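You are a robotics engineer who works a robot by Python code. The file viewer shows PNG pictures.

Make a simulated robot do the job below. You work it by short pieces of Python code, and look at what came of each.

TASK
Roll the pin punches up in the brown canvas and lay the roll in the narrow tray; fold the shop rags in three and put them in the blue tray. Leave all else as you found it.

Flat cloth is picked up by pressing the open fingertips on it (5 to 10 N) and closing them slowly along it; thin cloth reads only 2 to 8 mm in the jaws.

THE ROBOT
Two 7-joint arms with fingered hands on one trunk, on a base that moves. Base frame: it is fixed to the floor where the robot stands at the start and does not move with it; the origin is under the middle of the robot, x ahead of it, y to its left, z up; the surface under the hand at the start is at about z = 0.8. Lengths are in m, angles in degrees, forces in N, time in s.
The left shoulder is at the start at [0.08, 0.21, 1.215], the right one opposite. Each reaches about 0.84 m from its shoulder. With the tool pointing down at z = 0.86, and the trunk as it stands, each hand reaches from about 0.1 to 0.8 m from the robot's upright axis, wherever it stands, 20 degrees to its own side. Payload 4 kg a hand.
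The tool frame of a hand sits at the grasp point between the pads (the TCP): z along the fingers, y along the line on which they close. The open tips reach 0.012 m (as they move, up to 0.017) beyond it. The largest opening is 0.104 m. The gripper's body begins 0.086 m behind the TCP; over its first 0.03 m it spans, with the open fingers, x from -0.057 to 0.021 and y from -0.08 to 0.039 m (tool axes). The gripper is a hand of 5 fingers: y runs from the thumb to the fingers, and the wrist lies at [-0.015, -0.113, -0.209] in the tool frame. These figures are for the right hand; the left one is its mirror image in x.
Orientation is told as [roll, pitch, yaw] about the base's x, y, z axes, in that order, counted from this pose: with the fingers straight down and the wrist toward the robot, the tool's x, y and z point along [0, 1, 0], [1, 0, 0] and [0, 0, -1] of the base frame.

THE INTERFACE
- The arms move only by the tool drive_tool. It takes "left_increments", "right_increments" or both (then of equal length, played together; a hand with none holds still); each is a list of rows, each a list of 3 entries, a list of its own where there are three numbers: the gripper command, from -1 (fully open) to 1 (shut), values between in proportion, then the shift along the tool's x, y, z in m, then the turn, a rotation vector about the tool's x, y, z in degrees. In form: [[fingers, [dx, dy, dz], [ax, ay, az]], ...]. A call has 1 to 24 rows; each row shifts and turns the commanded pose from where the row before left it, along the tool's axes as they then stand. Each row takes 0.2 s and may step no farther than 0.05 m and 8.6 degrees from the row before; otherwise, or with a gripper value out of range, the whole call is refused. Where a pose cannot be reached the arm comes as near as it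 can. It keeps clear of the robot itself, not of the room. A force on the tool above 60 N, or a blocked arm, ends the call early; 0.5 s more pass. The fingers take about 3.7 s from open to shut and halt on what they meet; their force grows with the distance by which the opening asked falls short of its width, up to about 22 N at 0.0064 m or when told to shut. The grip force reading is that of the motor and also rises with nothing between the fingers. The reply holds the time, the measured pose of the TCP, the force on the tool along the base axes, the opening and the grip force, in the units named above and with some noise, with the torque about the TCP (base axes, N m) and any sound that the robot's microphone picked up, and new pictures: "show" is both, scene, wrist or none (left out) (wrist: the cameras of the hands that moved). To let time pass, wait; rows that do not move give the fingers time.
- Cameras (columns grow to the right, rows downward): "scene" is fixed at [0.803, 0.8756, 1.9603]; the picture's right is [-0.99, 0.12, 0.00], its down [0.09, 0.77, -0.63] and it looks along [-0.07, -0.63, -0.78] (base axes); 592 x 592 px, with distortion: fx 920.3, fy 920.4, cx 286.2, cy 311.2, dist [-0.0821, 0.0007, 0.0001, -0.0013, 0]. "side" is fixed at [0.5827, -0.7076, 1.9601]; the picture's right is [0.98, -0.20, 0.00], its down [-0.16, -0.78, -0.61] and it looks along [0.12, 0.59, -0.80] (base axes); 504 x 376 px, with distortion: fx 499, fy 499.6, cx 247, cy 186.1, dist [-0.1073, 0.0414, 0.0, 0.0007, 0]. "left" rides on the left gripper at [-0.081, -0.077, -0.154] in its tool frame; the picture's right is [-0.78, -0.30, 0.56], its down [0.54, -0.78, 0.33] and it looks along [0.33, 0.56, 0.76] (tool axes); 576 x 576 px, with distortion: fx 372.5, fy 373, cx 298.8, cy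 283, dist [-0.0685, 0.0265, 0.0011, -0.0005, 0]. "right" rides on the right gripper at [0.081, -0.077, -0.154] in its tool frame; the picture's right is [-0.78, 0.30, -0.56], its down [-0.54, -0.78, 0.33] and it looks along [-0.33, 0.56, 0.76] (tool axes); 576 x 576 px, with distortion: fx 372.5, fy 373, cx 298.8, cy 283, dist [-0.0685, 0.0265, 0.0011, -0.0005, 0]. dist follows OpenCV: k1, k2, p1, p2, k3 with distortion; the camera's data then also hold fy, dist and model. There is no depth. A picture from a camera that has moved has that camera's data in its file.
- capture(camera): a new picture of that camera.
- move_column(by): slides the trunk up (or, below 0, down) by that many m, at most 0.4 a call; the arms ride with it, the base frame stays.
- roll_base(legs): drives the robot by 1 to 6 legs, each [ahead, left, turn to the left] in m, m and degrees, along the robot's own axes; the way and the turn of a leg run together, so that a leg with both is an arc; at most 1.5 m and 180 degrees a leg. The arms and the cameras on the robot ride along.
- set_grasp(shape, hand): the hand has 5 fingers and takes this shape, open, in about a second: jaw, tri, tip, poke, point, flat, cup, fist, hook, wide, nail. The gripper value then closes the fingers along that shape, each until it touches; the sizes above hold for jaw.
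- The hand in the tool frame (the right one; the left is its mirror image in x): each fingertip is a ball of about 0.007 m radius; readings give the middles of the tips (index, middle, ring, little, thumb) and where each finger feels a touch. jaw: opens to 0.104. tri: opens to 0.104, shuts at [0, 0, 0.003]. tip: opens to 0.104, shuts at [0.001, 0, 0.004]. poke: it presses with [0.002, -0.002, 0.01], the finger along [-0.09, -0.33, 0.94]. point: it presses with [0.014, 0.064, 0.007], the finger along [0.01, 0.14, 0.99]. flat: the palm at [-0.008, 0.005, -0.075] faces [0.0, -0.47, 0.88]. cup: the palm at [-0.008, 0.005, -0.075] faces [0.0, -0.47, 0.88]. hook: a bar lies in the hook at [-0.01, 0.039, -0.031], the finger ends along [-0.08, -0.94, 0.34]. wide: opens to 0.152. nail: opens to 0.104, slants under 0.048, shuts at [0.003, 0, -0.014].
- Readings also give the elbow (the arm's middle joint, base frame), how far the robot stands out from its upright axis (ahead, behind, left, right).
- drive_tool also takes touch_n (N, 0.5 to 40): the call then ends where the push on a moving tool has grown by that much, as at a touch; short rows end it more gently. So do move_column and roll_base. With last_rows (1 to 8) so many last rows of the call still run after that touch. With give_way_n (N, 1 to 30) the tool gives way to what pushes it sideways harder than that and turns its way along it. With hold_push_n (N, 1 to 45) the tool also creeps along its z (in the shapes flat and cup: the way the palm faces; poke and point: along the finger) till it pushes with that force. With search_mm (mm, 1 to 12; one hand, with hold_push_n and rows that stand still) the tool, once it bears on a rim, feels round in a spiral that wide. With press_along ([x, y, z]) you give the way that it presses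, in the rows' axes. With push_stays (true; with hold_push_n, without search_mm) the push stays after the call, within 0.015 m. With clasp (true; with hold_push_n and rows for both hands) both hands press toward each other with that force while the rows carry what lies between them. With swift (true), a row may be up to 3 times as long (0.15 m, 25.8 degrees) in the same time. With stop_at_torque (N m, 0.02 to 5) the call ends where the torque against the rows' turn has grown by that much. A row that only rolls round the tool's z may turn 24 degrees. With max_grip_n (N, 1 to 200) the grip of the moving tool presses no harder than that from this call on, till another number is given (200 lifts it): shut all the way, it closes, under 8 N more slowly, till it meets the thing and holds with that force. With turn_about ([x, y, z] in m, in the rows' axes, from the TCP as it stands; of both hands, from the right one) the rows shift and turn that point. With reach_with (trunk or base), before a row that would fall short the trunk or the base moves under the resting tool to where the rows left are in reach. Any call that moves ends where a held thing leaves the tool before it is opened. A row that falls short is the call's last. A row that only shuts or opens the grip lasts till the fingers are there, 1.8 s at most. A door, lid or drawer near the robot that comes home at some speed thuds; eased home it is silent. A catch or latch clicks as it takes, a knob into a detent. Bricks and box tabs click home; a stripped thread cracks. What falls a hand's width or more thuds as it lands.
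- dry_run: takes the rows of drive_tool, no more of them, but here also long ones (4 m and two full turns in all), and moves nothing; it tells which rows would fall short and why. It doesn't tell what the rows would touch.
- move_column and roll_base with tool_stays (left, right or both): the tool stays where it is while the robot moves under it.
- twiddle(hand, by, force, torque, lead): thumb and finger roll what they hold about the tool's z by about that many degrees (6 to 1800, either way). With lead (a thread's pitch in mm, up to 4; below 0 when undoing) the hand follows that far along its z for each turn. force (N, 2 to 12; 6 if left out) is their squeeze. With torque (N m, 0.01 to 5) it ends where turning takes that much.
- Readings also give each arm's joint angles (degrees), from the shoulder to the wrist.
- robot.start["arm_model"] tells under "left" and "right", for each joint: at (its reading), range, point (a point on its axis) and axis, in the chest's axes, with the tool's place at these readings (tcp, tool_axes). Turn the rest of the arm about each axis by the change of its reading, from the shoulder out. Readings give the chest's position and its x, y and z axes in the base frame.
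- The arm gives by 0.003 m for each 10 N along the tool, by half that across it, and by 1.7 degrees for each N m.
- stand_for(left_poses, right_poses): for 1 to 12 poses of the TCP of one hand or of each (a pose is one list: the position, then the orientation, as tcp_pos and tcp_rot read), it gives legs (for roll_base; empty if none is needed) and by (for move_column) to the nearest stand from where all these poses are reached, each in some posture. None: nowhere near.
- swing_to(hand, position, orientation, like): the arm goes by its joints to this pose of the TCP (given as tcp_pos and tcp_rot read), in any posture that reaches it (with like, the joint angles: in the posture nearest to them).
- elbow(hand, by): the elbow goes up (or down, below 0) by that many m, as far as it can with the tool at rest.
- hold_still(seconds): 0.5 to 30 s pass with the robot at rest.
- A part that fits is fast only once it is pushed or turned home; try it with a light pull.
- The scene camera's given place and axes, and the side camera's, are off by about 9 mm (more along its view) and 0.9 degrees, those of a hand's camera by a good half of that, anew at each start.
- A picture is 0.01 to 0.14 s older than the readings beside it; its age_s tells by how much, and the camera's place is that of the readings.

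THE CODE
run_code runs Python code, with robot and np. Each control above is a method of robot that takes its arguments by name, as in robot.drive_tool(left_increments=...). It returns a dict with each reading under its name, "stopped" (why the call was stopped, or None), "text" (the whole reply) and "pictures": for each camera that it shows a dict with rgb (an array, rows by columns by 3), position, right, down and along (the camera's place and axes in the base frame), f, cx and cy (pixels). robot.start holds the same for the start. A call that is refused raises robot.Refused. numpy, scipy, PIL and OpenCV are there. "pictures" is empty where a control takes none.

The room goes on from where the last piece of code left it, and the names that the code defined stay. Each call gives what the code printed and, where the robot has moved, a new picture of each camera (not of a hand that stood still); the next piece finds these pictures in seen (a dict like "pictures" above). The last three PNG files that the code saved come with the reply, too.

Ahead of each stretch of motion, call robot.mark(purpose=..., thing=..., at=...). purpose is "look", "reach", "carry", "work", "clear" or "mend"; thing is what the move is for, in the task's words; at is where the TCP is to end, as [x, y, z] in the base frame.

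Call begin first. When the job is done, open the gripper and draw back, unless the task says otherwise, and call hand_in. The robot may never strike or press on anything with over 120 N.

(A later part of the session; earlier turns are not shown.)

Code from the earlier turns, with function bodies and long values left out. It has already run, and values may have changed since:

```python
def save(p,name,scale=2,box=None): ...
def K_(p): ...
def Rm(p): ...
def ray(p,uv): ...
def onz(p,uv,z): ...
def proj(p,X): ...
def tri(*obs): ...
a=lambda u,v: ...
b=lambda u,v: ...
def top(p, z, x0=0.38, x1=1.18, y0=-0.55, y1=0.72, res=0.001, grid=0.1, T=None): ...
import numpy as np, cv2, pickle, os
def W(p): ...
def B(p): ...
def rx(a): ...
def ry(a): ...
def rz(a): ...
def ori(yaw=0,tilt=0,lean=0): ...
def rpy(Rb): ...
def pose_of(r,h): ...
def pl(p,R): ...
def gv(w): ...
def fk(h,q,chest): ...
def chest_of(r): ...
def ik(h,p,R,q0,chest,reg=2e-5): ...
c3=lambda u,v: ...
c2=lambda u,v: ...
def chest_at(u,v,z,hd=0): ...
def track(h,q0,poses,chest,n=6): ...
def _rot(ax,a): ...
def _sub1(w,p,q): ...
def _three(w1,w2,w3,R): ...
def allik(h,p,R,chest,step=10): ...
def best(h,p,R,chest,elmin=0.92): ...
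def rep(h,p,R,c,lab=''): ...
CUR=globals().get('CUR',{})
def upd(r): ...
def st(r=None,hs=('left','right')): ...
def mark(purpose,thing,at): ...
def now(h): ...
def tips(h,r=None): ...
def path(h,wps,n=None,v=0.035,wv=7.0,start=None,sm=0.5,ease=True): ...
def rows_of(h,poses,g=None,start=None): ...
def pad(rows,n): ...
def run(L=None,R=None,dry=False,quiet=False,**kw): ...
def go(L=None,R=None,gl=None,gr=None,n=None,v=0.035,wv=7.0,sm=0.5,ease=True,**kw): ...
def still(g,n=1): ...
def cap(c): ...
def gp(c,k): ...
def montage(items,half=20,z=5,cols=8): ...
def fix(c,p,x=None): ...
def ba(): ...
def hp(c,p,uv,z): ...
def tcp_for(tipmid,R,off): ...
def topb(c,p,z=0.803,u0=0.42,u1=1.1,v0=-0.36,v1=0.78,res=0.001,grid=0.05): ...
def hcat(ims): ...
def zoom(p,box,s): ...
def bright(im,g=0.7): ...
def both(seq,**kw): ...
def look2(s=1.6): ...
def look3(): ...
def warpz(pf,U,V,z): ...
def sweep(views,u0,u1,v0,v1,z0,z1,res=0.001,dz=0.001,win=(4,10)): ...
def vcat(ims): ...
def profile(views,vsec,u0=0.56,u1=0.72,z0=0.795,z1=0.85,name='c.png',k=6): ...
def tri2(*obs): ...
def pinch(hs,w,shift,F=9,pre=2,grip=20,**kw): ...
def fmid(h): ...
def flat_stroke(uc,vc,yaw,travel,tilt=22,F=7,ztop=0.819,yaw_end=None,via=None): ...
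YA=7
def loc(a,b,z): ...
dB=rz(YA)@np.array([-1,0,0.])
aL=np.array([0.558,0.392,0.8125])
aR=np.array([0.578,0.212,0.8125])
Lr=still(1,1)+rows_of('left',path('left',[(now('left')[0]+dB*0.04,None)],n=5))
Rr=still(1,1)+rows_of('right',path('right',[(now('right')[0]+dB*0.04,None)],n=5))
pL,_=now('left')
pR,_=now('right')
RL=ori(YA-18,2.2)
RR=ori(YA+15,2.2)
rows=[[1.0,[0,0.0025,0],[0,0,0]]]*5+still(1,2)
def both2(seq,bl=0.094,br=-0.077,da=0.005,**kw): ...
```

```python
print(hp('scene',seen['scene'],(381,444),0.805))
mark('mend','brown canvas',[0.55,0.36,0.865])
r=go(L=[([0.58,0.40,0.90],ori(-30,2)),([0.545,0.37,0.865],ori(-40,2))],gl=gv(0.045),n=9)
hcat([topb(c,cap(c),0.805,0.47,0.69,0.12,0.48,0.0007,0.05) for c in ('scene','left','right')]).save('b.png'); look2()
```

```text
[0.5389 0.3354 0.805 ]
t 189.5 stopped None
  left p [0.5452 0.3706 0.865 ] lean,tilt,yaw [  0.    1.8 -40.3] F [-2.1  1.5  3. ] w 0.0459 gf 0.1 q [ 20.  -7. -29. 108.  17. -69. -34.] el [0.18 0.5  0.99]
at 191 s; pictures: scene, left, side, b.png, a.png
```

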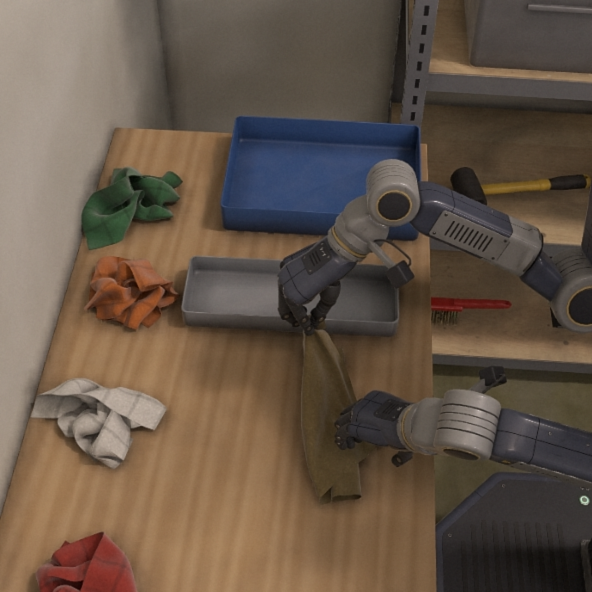

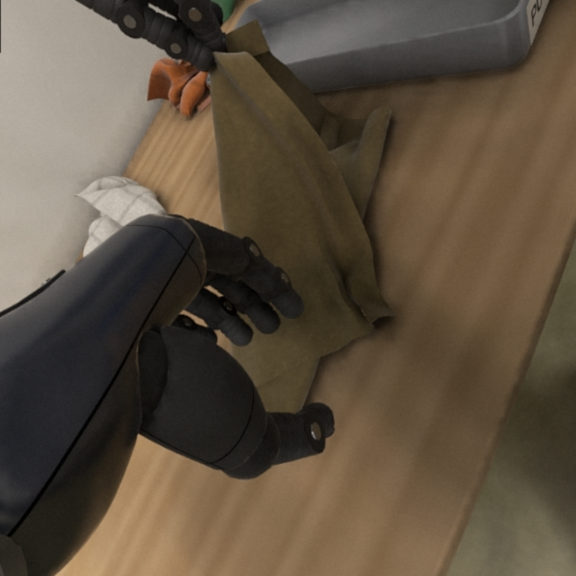

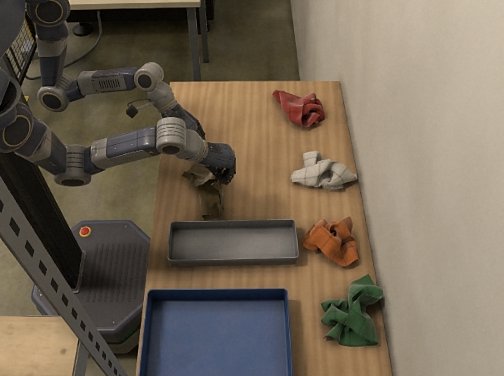

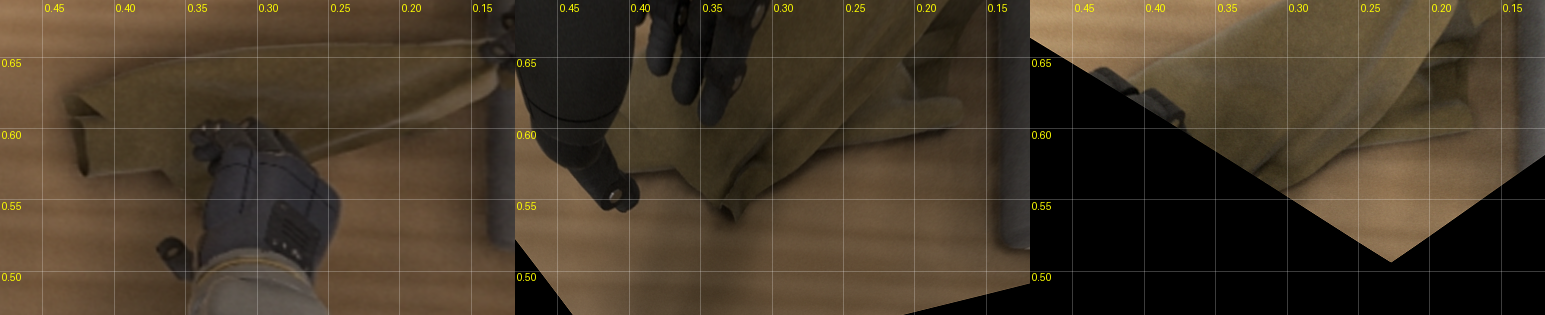

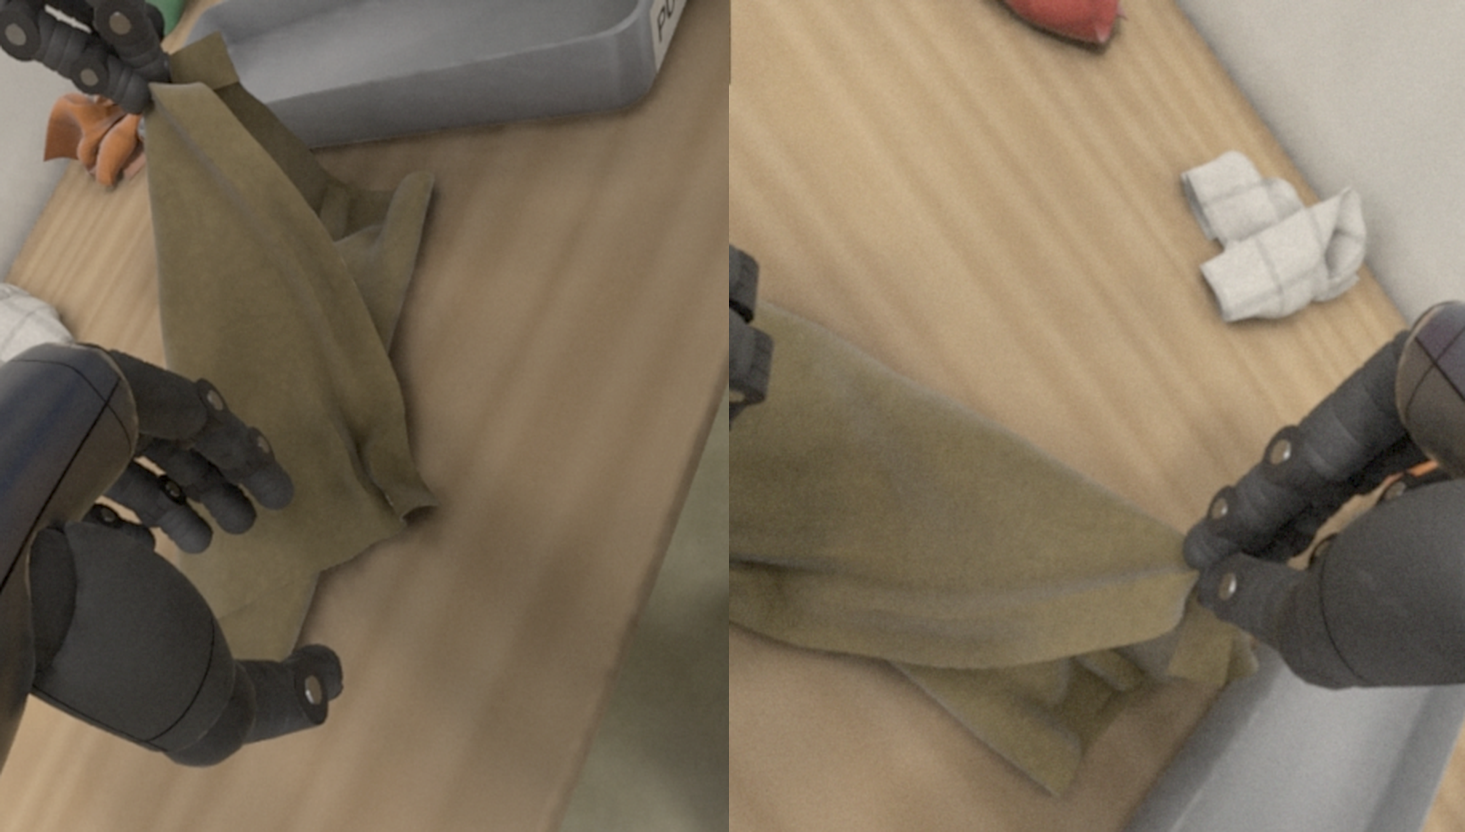

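```python
RL=ori(-80,0.5,5)
mark('mend','brown canvas',[0.549,0.333,0.812])
r=go(L=[([0.549,0.333,0.84],RL),([0.549,0.333,0.812],RL)],v=0.02,quiet=True)
r=run(still(gv(0.045),2)+still(1,3),None,hold_push_n=6,max_grip_n=200)
print(CUR['left_fingertips'])
pL,_=now('left'); r=go(L=[(pL+[0,0.008,0.035],None)],n=4); print(CUR['left_fingertips'])
look2()
```

```text
t 196.8 stopped None
  left p [0.5489 0.3333 0.8116] lean,tilt,yaw [  5.    0.4 -79.9] F [-2.9  0.9  3.2] w 0.0 gf 21.9 q [ 16.   5. -30.  89.  35. -74. -71.] el [0.23 0.52 0.98]
[[-0.0076, -0.0001, 0.0024], [0.0088, -0.0046, 0.002], [0.0277, 0.0006, -0.0003], [0.0429, 0.0012, -0.0122], [-0.0014, 0.0025, -0.0002]]
t 198.4 stopped None
  left p [0.5489 0.3413 0.8459] lean,tilt,yaw [  5.    0.4 -79.8] F [-0.4  0.1  1.1] w 0.0 gf 3.2 q [ 16.   6. -29.  95.  35. -80. -68.] el [0.24 0.52 0.98]
[[-0.0075, 0.0037, 0.0039], [0.0108, -0.0041, 0.0011], [0.0278, 0.0029, 0.0002], [0.0432, 0.0045, -0.0124], [0.0003, 0.0038, 0.0004]]
at 199 s; pictures: scene, left, side, a.png
```

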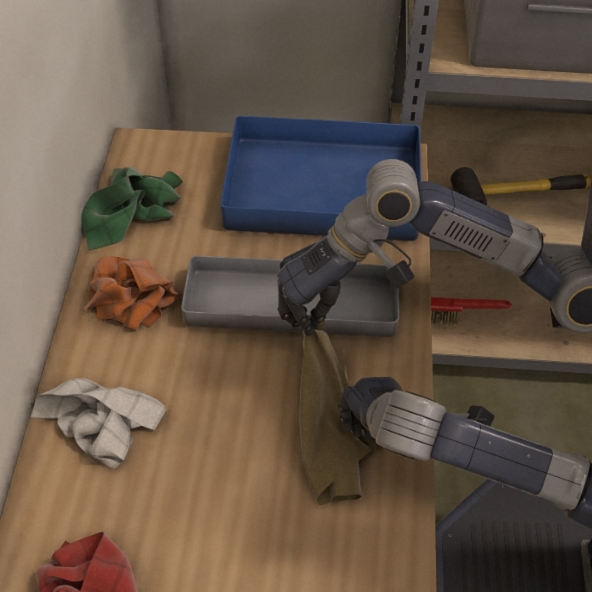

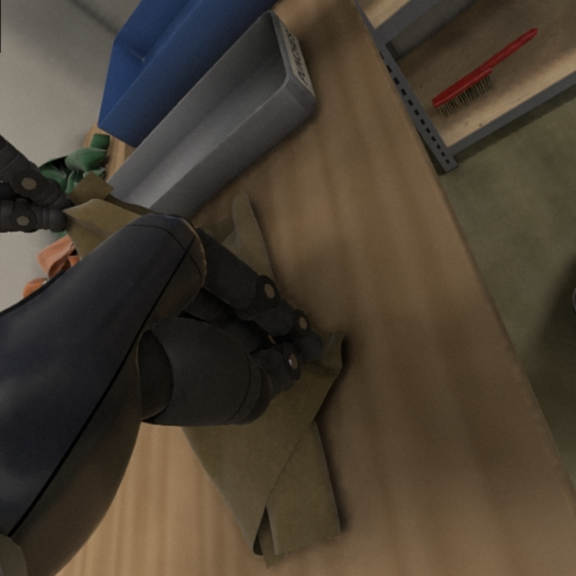

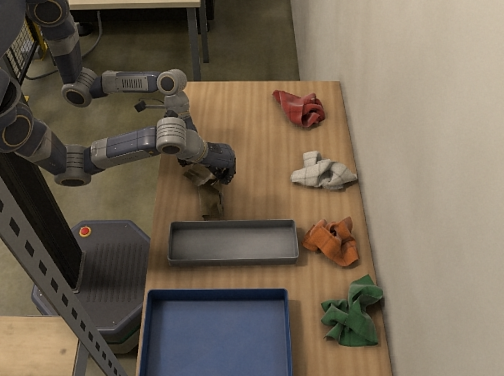

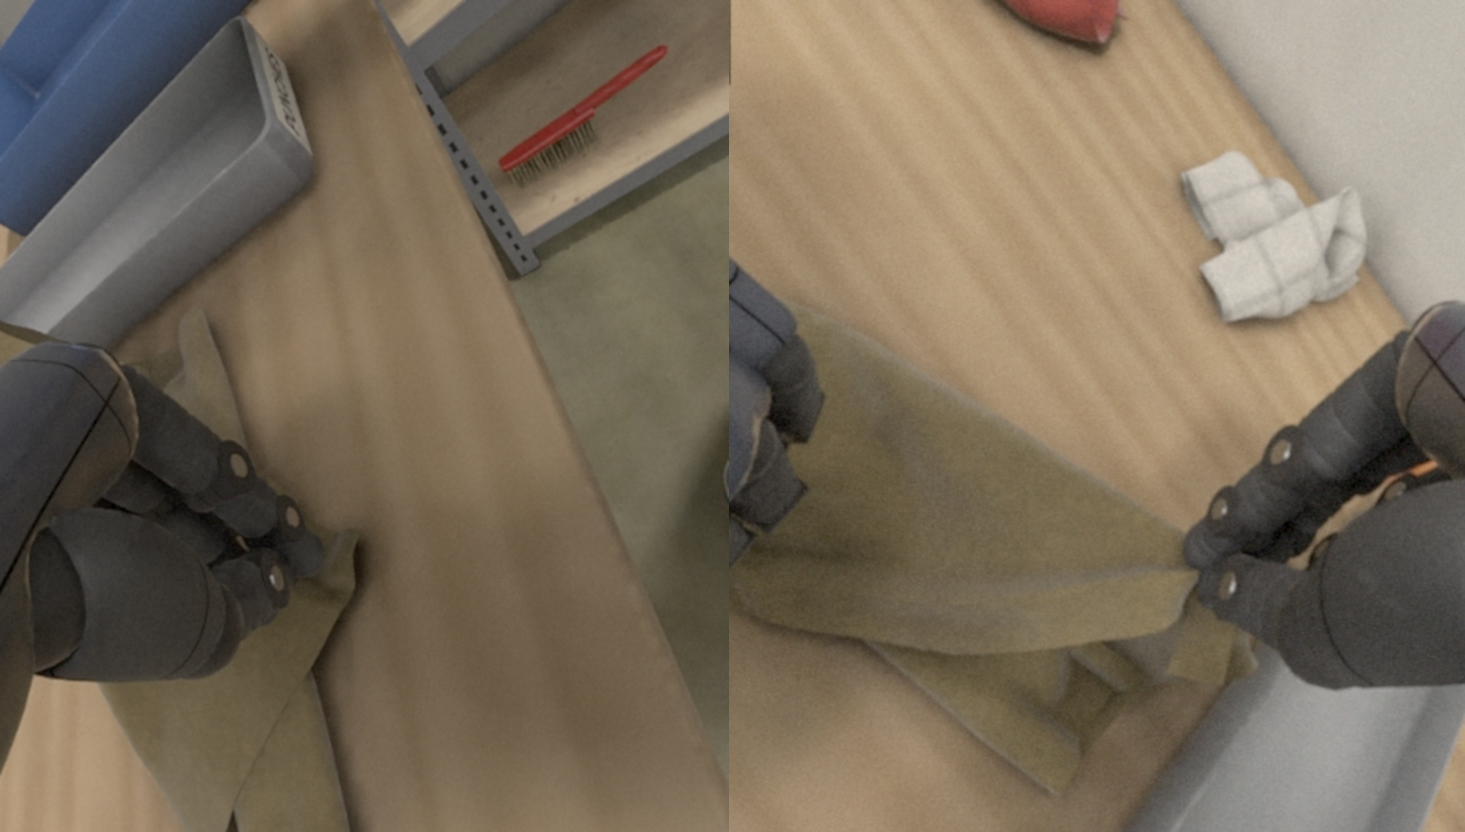

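```python
mark('mend','brown canvas',[0.55,0.335,0.83])
r=go(L=[([0.535,0.36,0.86],ori(-45,-1))],R=[(loc(-0.04,-0.077,0.90),ori(YA+15,2)),(loc(-0.085,-0.077,0.85),ori(YA+15,4)),(loc(-0.10,-0.077,0.828),ori(YA+15,4))],v=0.022)
hcat([topb(c,cap(c),0.803,0.45,0.69,0.12,0.48,0.0007,0.05) for c in ('scene','left','right')]).save('b.png'); look2()
```

```text
t 200.7 stopped None
  left p [0.5351 0.3601 0.8604] lean,tilt,yaw [ -0.1  -1.  -45.1] F [-2.  -0.7  1.4] w 0.0003 gf 3.3 q [ 16.  -5. -28. 107.  18. -72. -35.] el [0.18 0.5  0.99]
  right p [0.5421 0.2112 0.8271] lean,tilt,yaw [ 0.4  3.9 21.7] F [1.7 0.1 2.6] w 0.0 gf 20.2 q [-74. -21.  41. 106.   3. -50.  17.] el [ 0.18 -0.03  1.01]
at 201 s; pictures: scene, right, left, side, b.png, a.png
```

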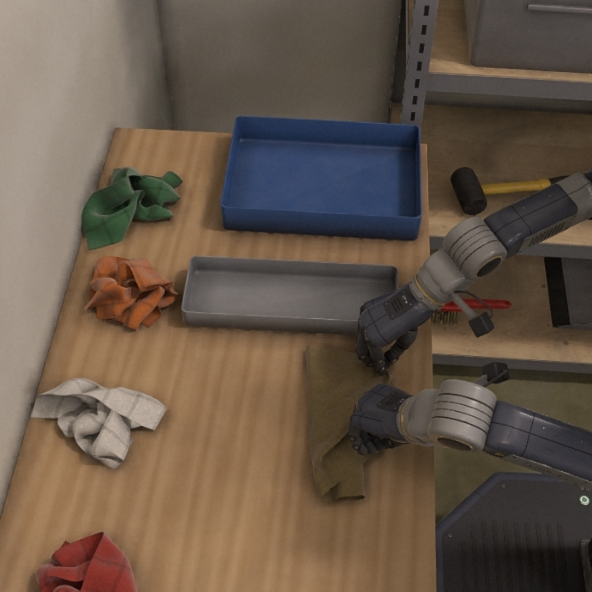

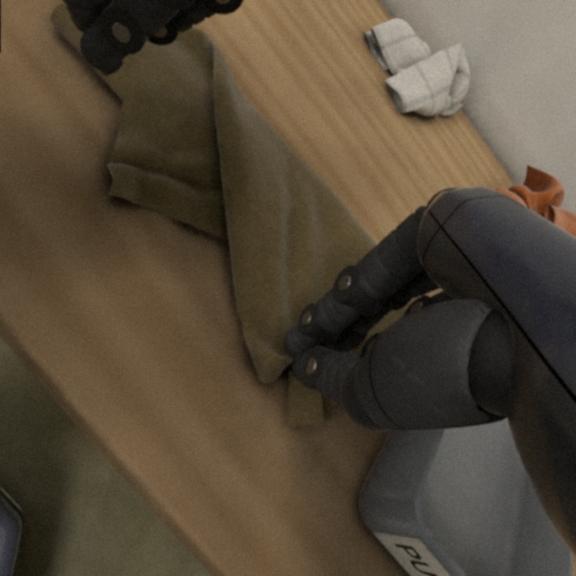

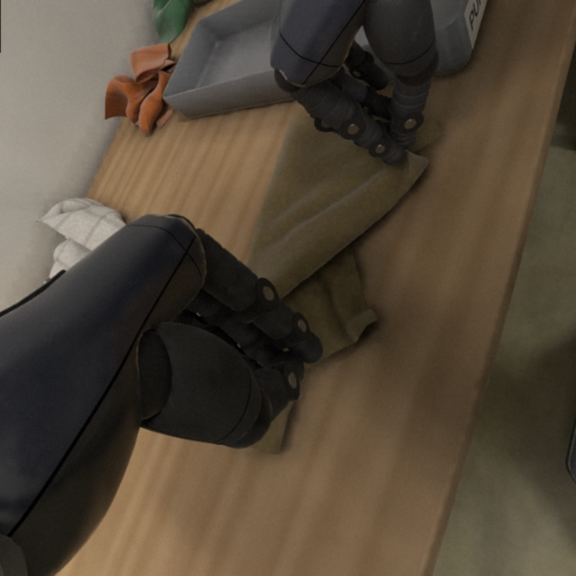

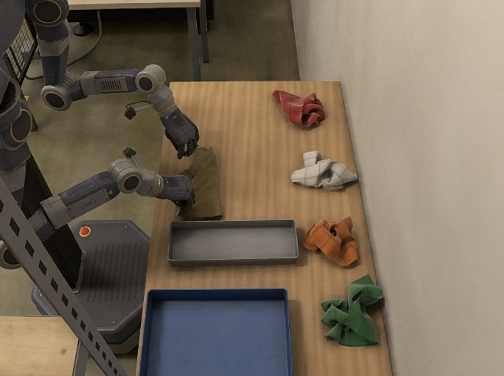

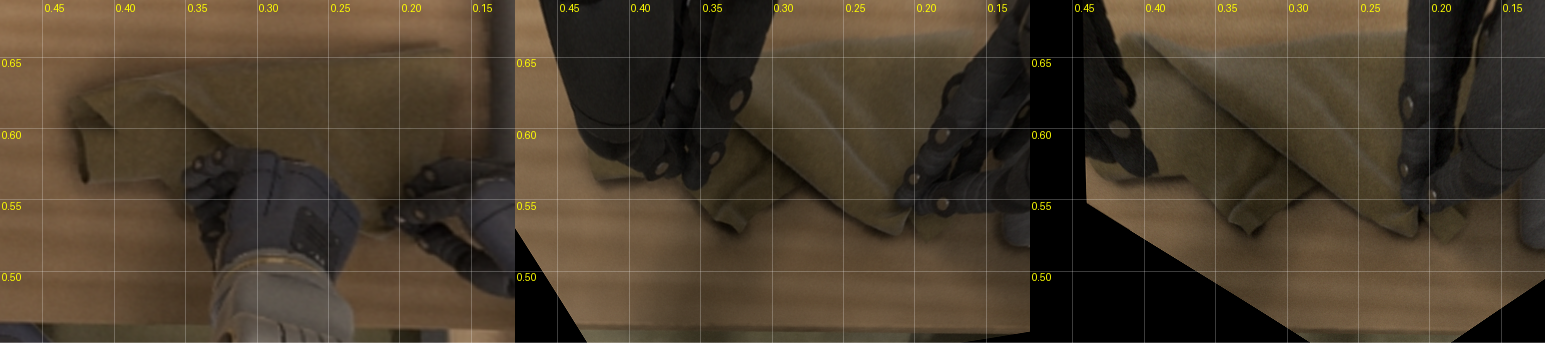

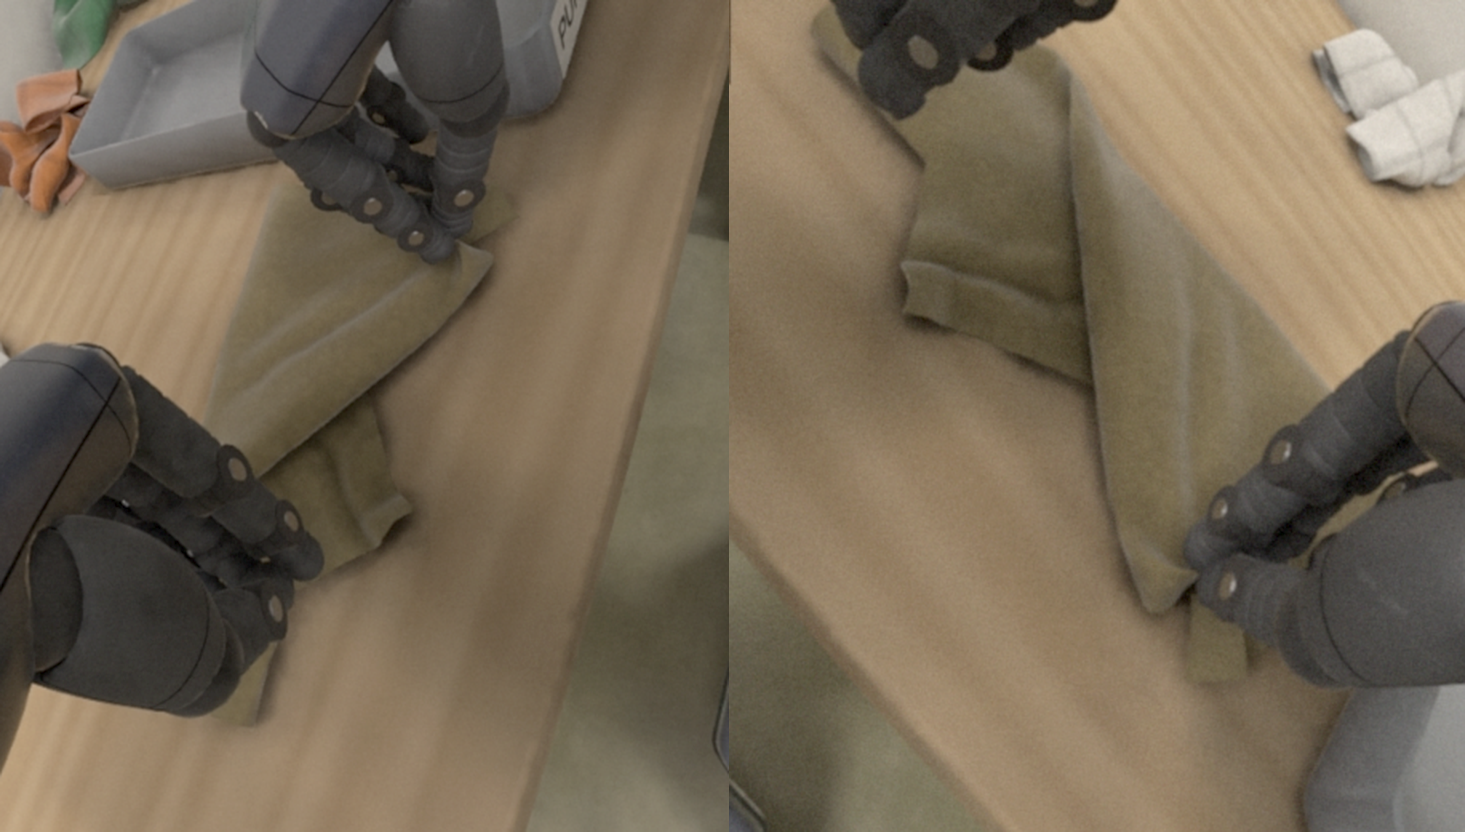

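```python
mark('mend','brown canvas',[0.497,0.398,0.812])
r=go(L=[([0.543,0.33,0.835],ori(-40,-2)),([0.543,0.328,0.813],ori(-40,-2))],v=0.02,quiet=True)
z=now('left')[0][2]
r=run(still(1,1)+rows_of('left',path('left',[([0.513,0.372,z],ori(-30,-2)),([0.497,0.398,z],ori(-20,-2))],n=8)),None,hold_push_n=6)
pL,_=now('left')
r=go(L=[(pL+[0,0,0.012],None),([0.515,0.385,0.835],ori(YA-25,1.5))],gl=[1,1]+[gv(0.04)]*7,n=9)
print(tips('left')[[0,1,4]])
hcat([topb(c,cap(c),0.803,0.45,0.69,0.12,0.48,0.0007,0.05) for c in ('scene','left','right')]).save('b.png'); look2()
```

```text
t 204.6 stopped None
  left p [0.4975 0.3971 0.8139] lean,tilt,yaw [  0.2  -1.9 -19.7] F [-1.1 -2.2  7. ] w 0.0 gf 21.9 q [ 18. -22. -26. 109.   0. -54. -17.] el [0.1  0.48 1.02]
t 206.7 stopped None
  left p [0.5138 0.3858 0.8325] lean,tilt,yaw [ -0.1   1.  -18.1] F [-3.4  1.1 -1.6] w 0.0378 gf 0.0 q [ 18. -21. -29. 110.  -3. -54. -12.] el [0.11 0.48 1.01]
[[0.5372 0.372  0.8296]
 [0.542  0.3881 0.829 ]
 [0.4865 0.3947 0.8293]]
at 207 s; pictures: scene, left, side, b.png, a.png
```

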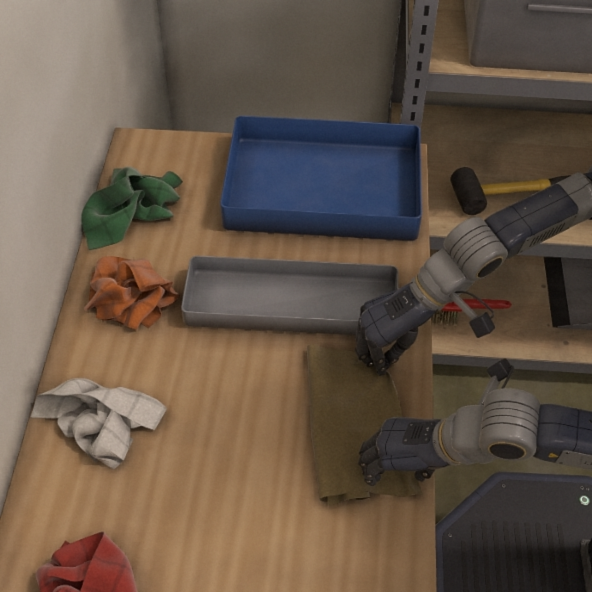

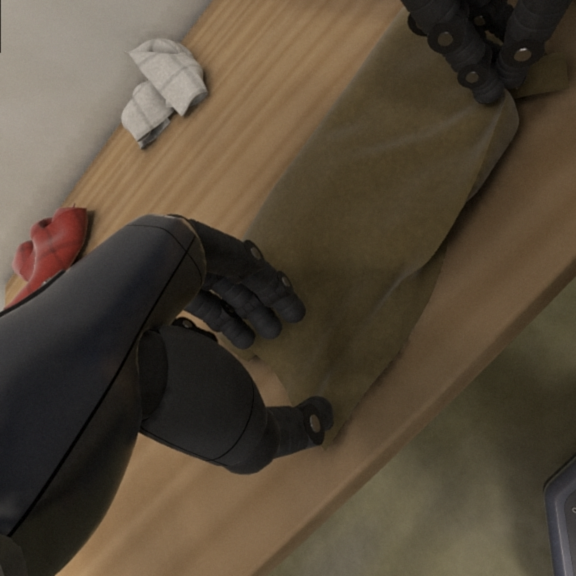

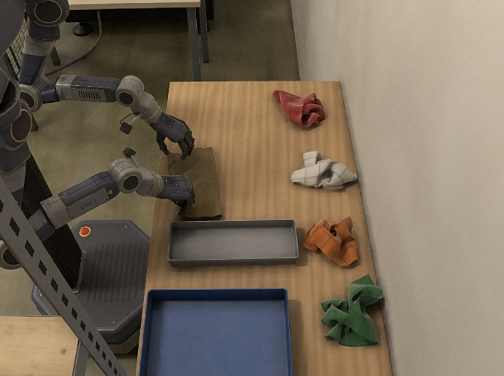

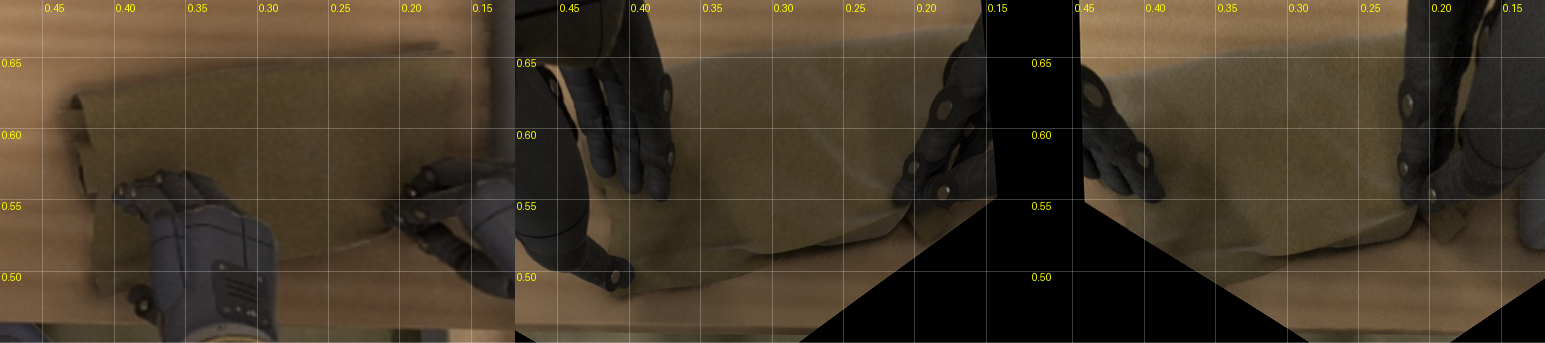

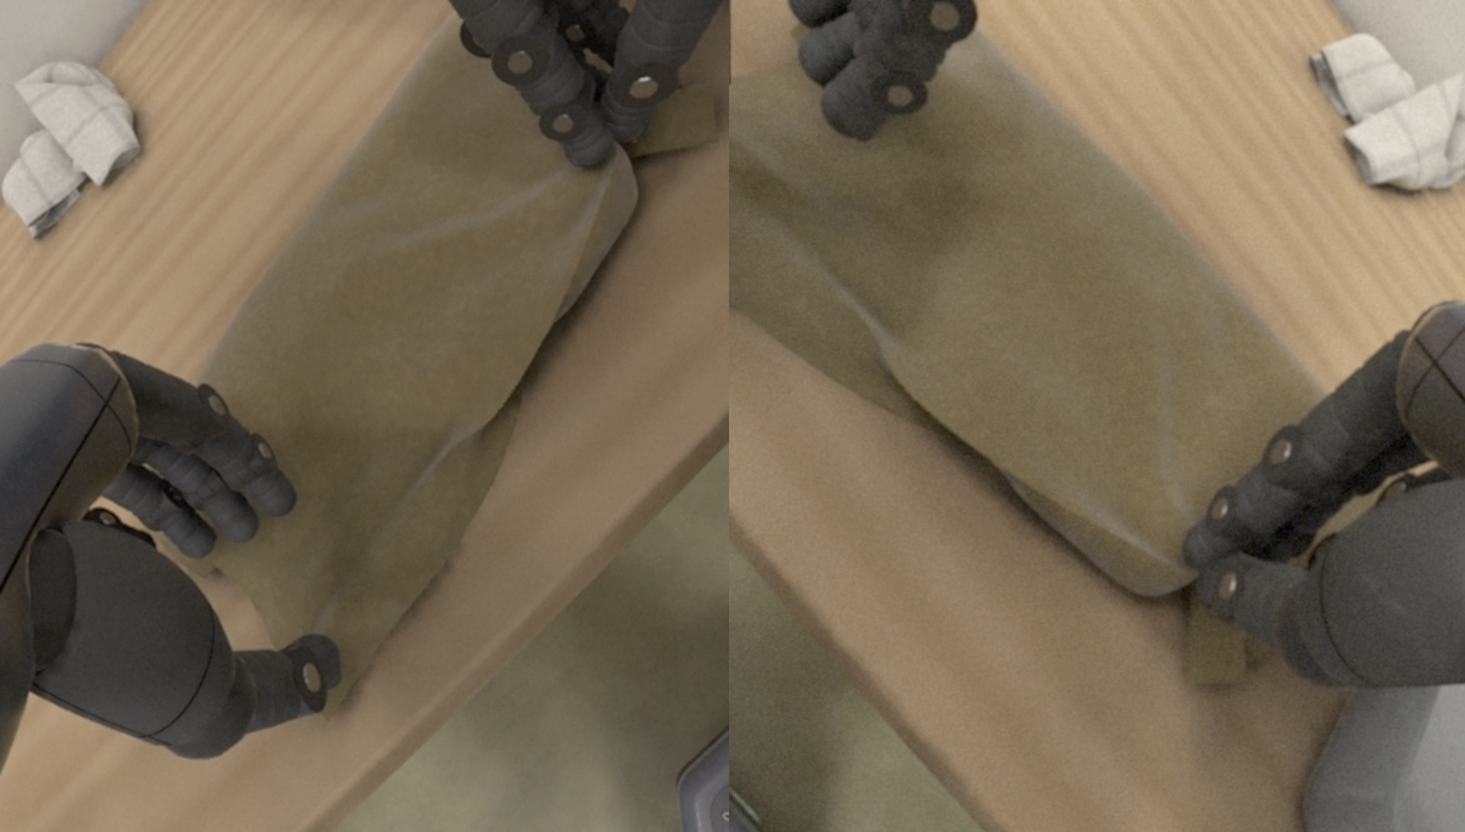

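```python
RL=ori(YA-22,1.2)
mark('mend','brown canvas',[0.52,0.382,0.812])
r=go(L=[([0.520,0.382,0.8115],RL)],n=3,quiet=True)
rows=still(gv(0.038),3)+[[1.0,[0,0.002,0],[0,0,0]]]*6+still(1,2)
r=run(rows,None,hold_push_n=8,max_grip_n=15); print(CUR['left_fingertips'])
i1=hcat([bright(zoom(cap('left'),(180,240,440,480),2.5)),bright(zoom(cap('right'),(0,0,260,240),2.5))])
pL,_=now('left'); r=go(L=[(pL+[0.003,0,0.022],None)],n=3); print(CUR['left_fingertips'])
vcat([i1,hcat([bright(zoom(cap('left'),(180,240,440,480),2.5)),bright(zoom(cap('right'),(0,0,260,240),2.5))])]).save('a.png')
```

```text
t 210.5 stopped None
  left p [0.5317 0.3792 0.8128] lean,tilt,yaw [  0.    1.2 -14.8] F [-4.1  3.5  7.9] w 0.0 gf 14.8 q [ 20. -17. -33. 104.  -7. -51.  -4.] el [0.13 0.48 1.  ]
  > left_touch: [-, -, -, -, [-0.0029, -0.0151, 0.0137]]
[[-0.0069, 0.0029, 0.0043], [0.0105, -0.0002, 0.0042], [0.0265, -0.0005, -0.0006], [0.043, 0.0024, -0.0119], [-0.0002, -0.0111, 0.0039]]
t 211.9 stopped None
  left p [0.5343 0.3795 0.8315] lean,tilt,yaw [  0.    1.2 -14.8] F [-2.3  0.7  0.9] w 0.0 gf 14.5 q [ 19. -16. -33. 107.  -7. -55.  -3.] el [0.13 0.48 1.  ]
[[-0.0015, 0.004, 0.0045], [0.0105, -0.0002, 0.0042], [0.0261, -0.0008, -0.0003], [0.043, 0.0024, -0.0119], [0.0011, -0.0104, 0.0042]]
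at 212 s; pictures: scene, left, side, a.png
```

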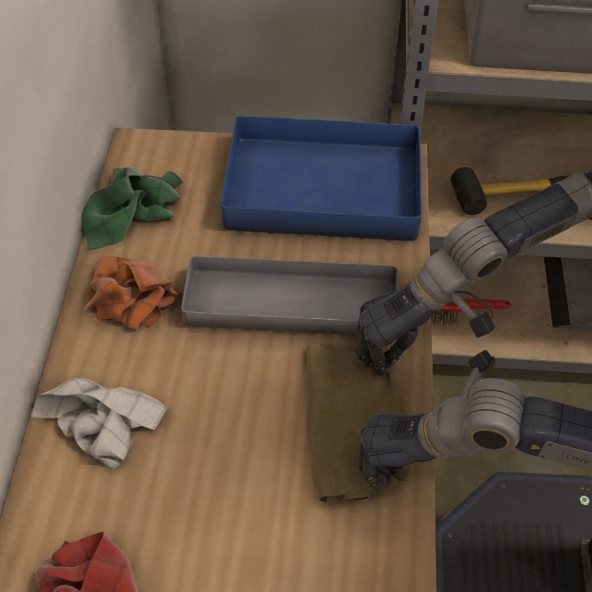

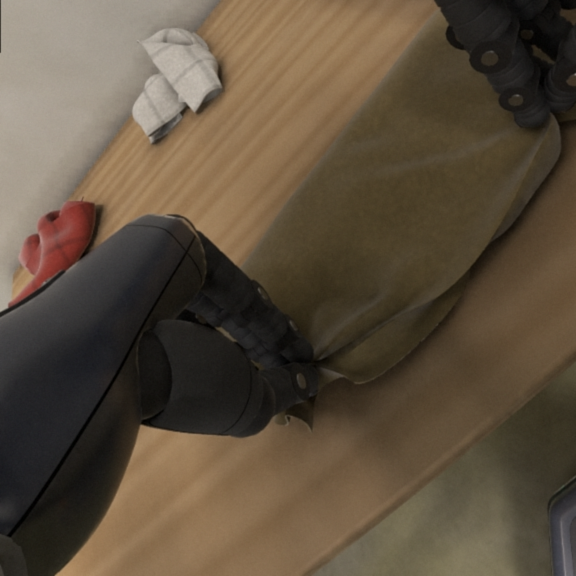

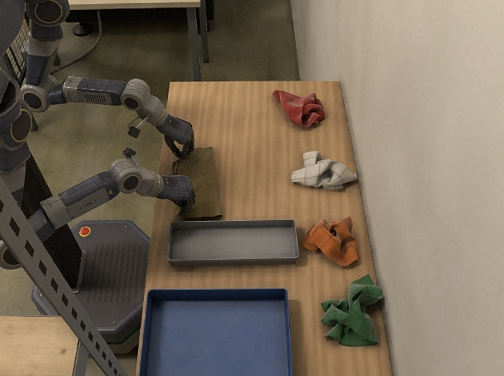

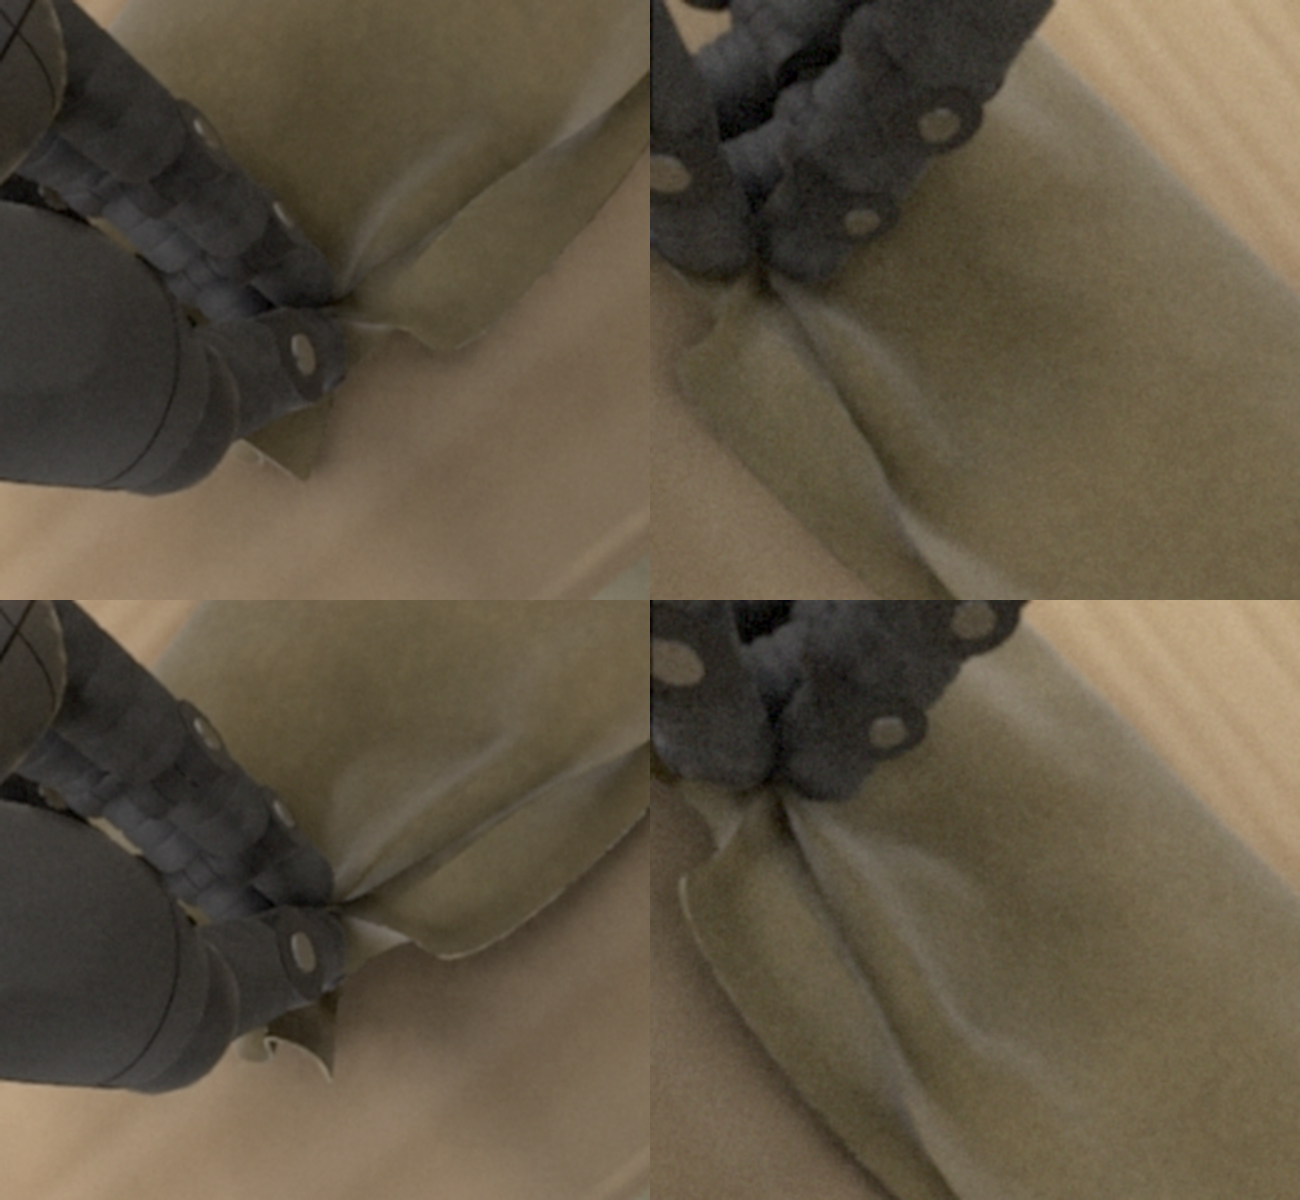

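```python
def both3(seq,bl=0.090,br=-0.076,dz=0.012,**kw):
    return go(L=[(loc(a,bl,z),ori(YA-22,t)) for a,z,t in seq],R=[(loc(a,br,z+dz),ori(YA+15,t)) for a,z,t in seq],**kw)
mark('mend','brown canvas',loc(0.02,0.09,0.915))
r=both3([(-0.06,0.868,2),(-0.02,0.897,1),(0.02,0.915,0)],v=0.014)
look2(); look3()
```

```text
t 215.9 stopped None
  left p [0.6405 0.3913 0.9144] lean,tilt,yaw [ -0.2   0.4 -15.3] F [-1.4 -0.4  2.5] w 0.0 gf 15.1 q [ 17.  14. -36. 101.   5. -75.   6.] el [0.28 0.54 0.99]
  right p [0.661  0.228  0.9273] lean,tilt,yaw [-0.3 -0.  22.2] F [ 1.3 -0.3  0.5] w 0.0 gf 19.8 q [-57.  28.  57.  97.  -8. -77. -27.] el [0.29 0.21 1.01]
at 216 s; pictures: scene, right, left, side, a.png, b.png
```

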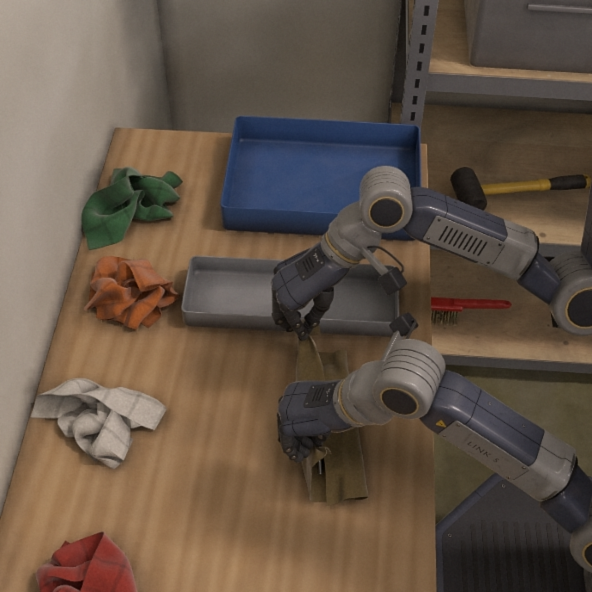

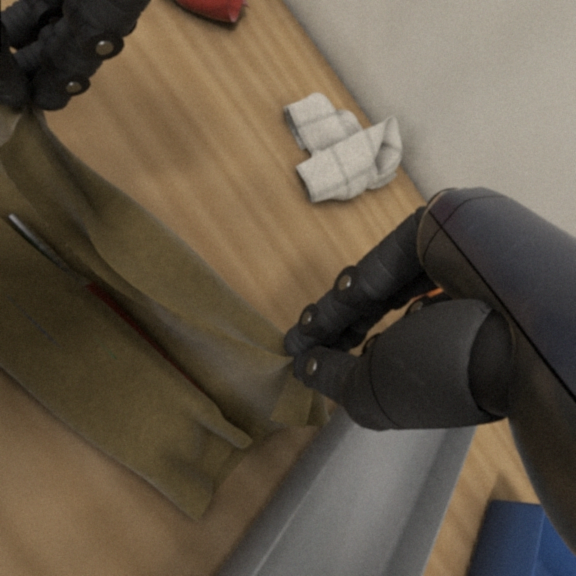

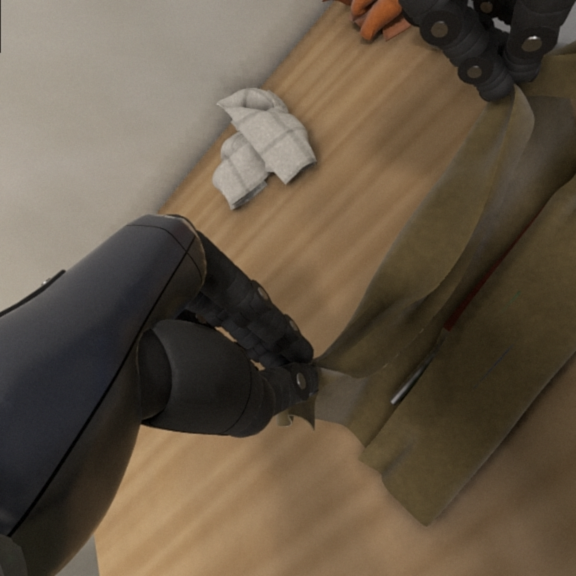

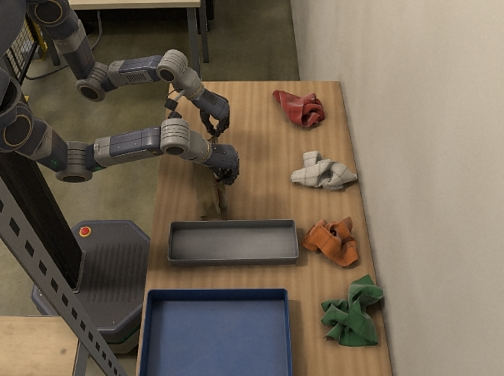

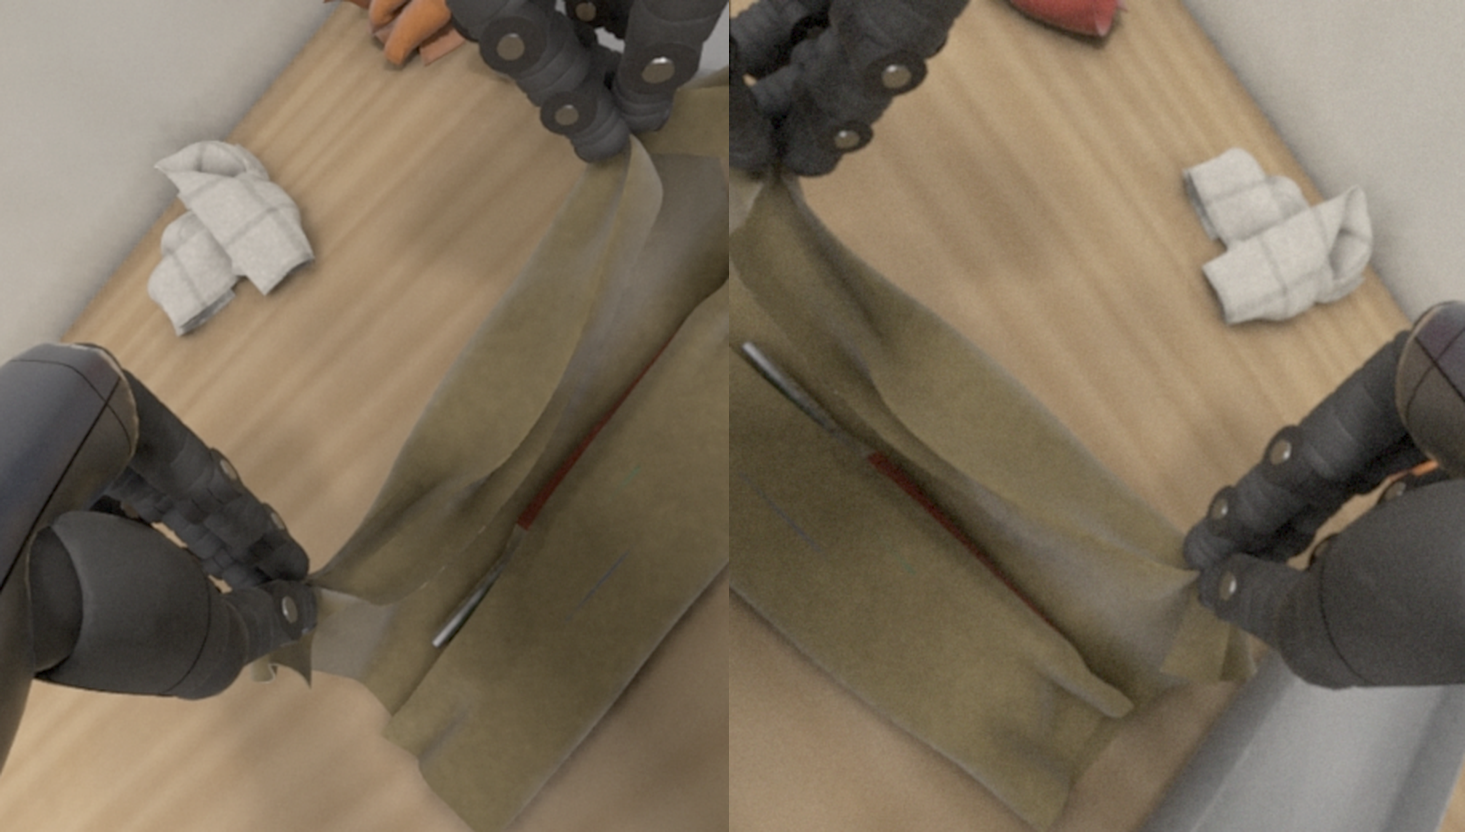

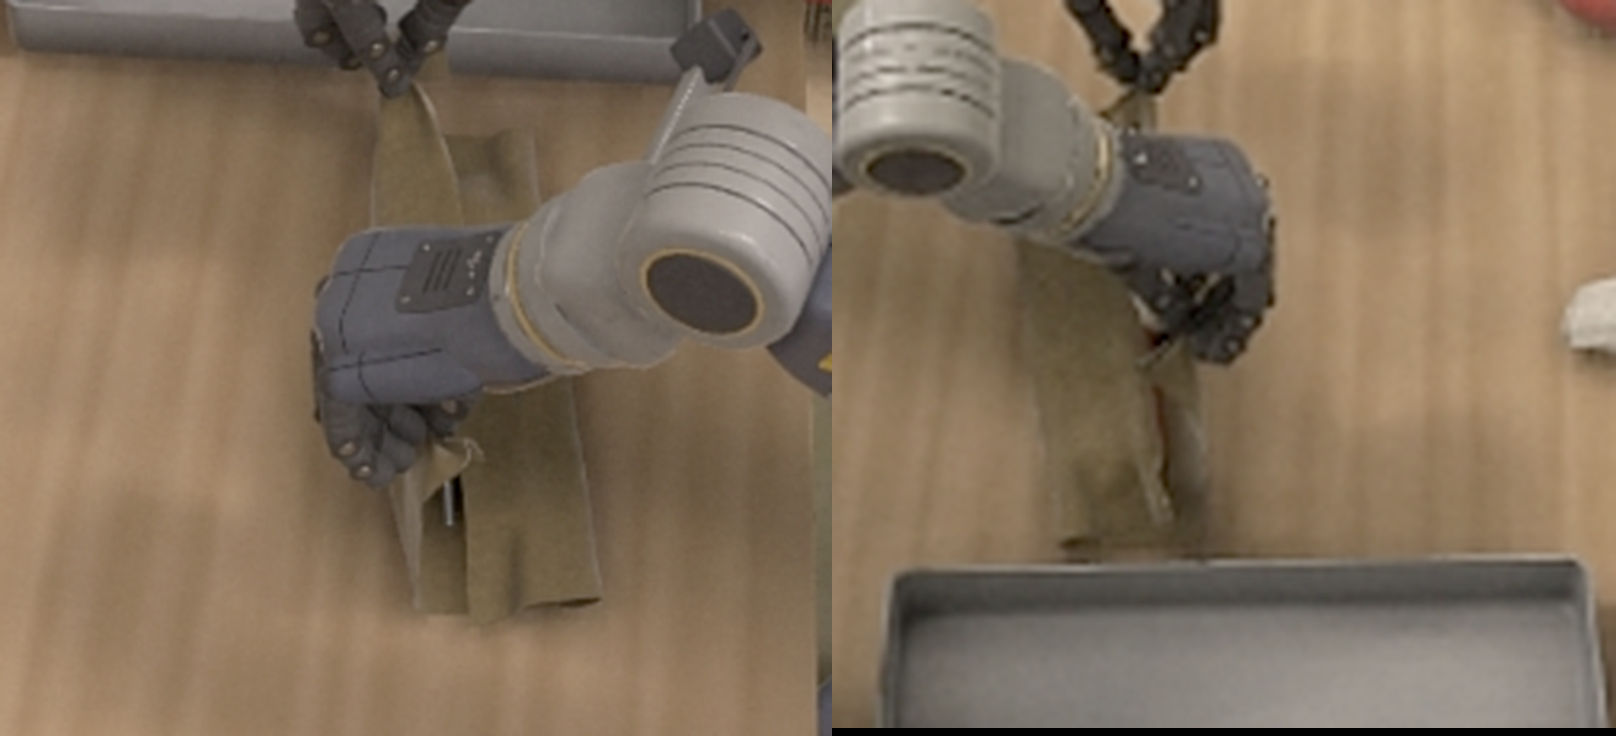

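```python
mark('mend','brown canvas',loc(0.0,0.09,0.95))
r=both3([(0.01,0.935,0),(-0.002,0.95,0)],v=0.008)
look2(); look3()
```

```text
t 218.2 stopped None
  left p [0.6192 0.3892 0.9501] lean,tilt,yaw [  0.1  -0.3 -14.8] F [-1.   1.5 -1.1] w 0.0 gf 15.1 q [ 16.  15. -36. 109.   4. -84.   8.] el [0.29 0.54 0.99]
  right p [0.6386 0.2235 0.9617] lean,tilt,yaw [ 0.2  0.1 22.2] F [ 2.4  0.8 -0.3] w 0.0 gf 20.0 q [-58.  27.  56. 105.  -8. -85. -26.] el [0.28 0.21 1.01]
at 221 s; pictures: scene, right, left, side, a.png, b.png
```

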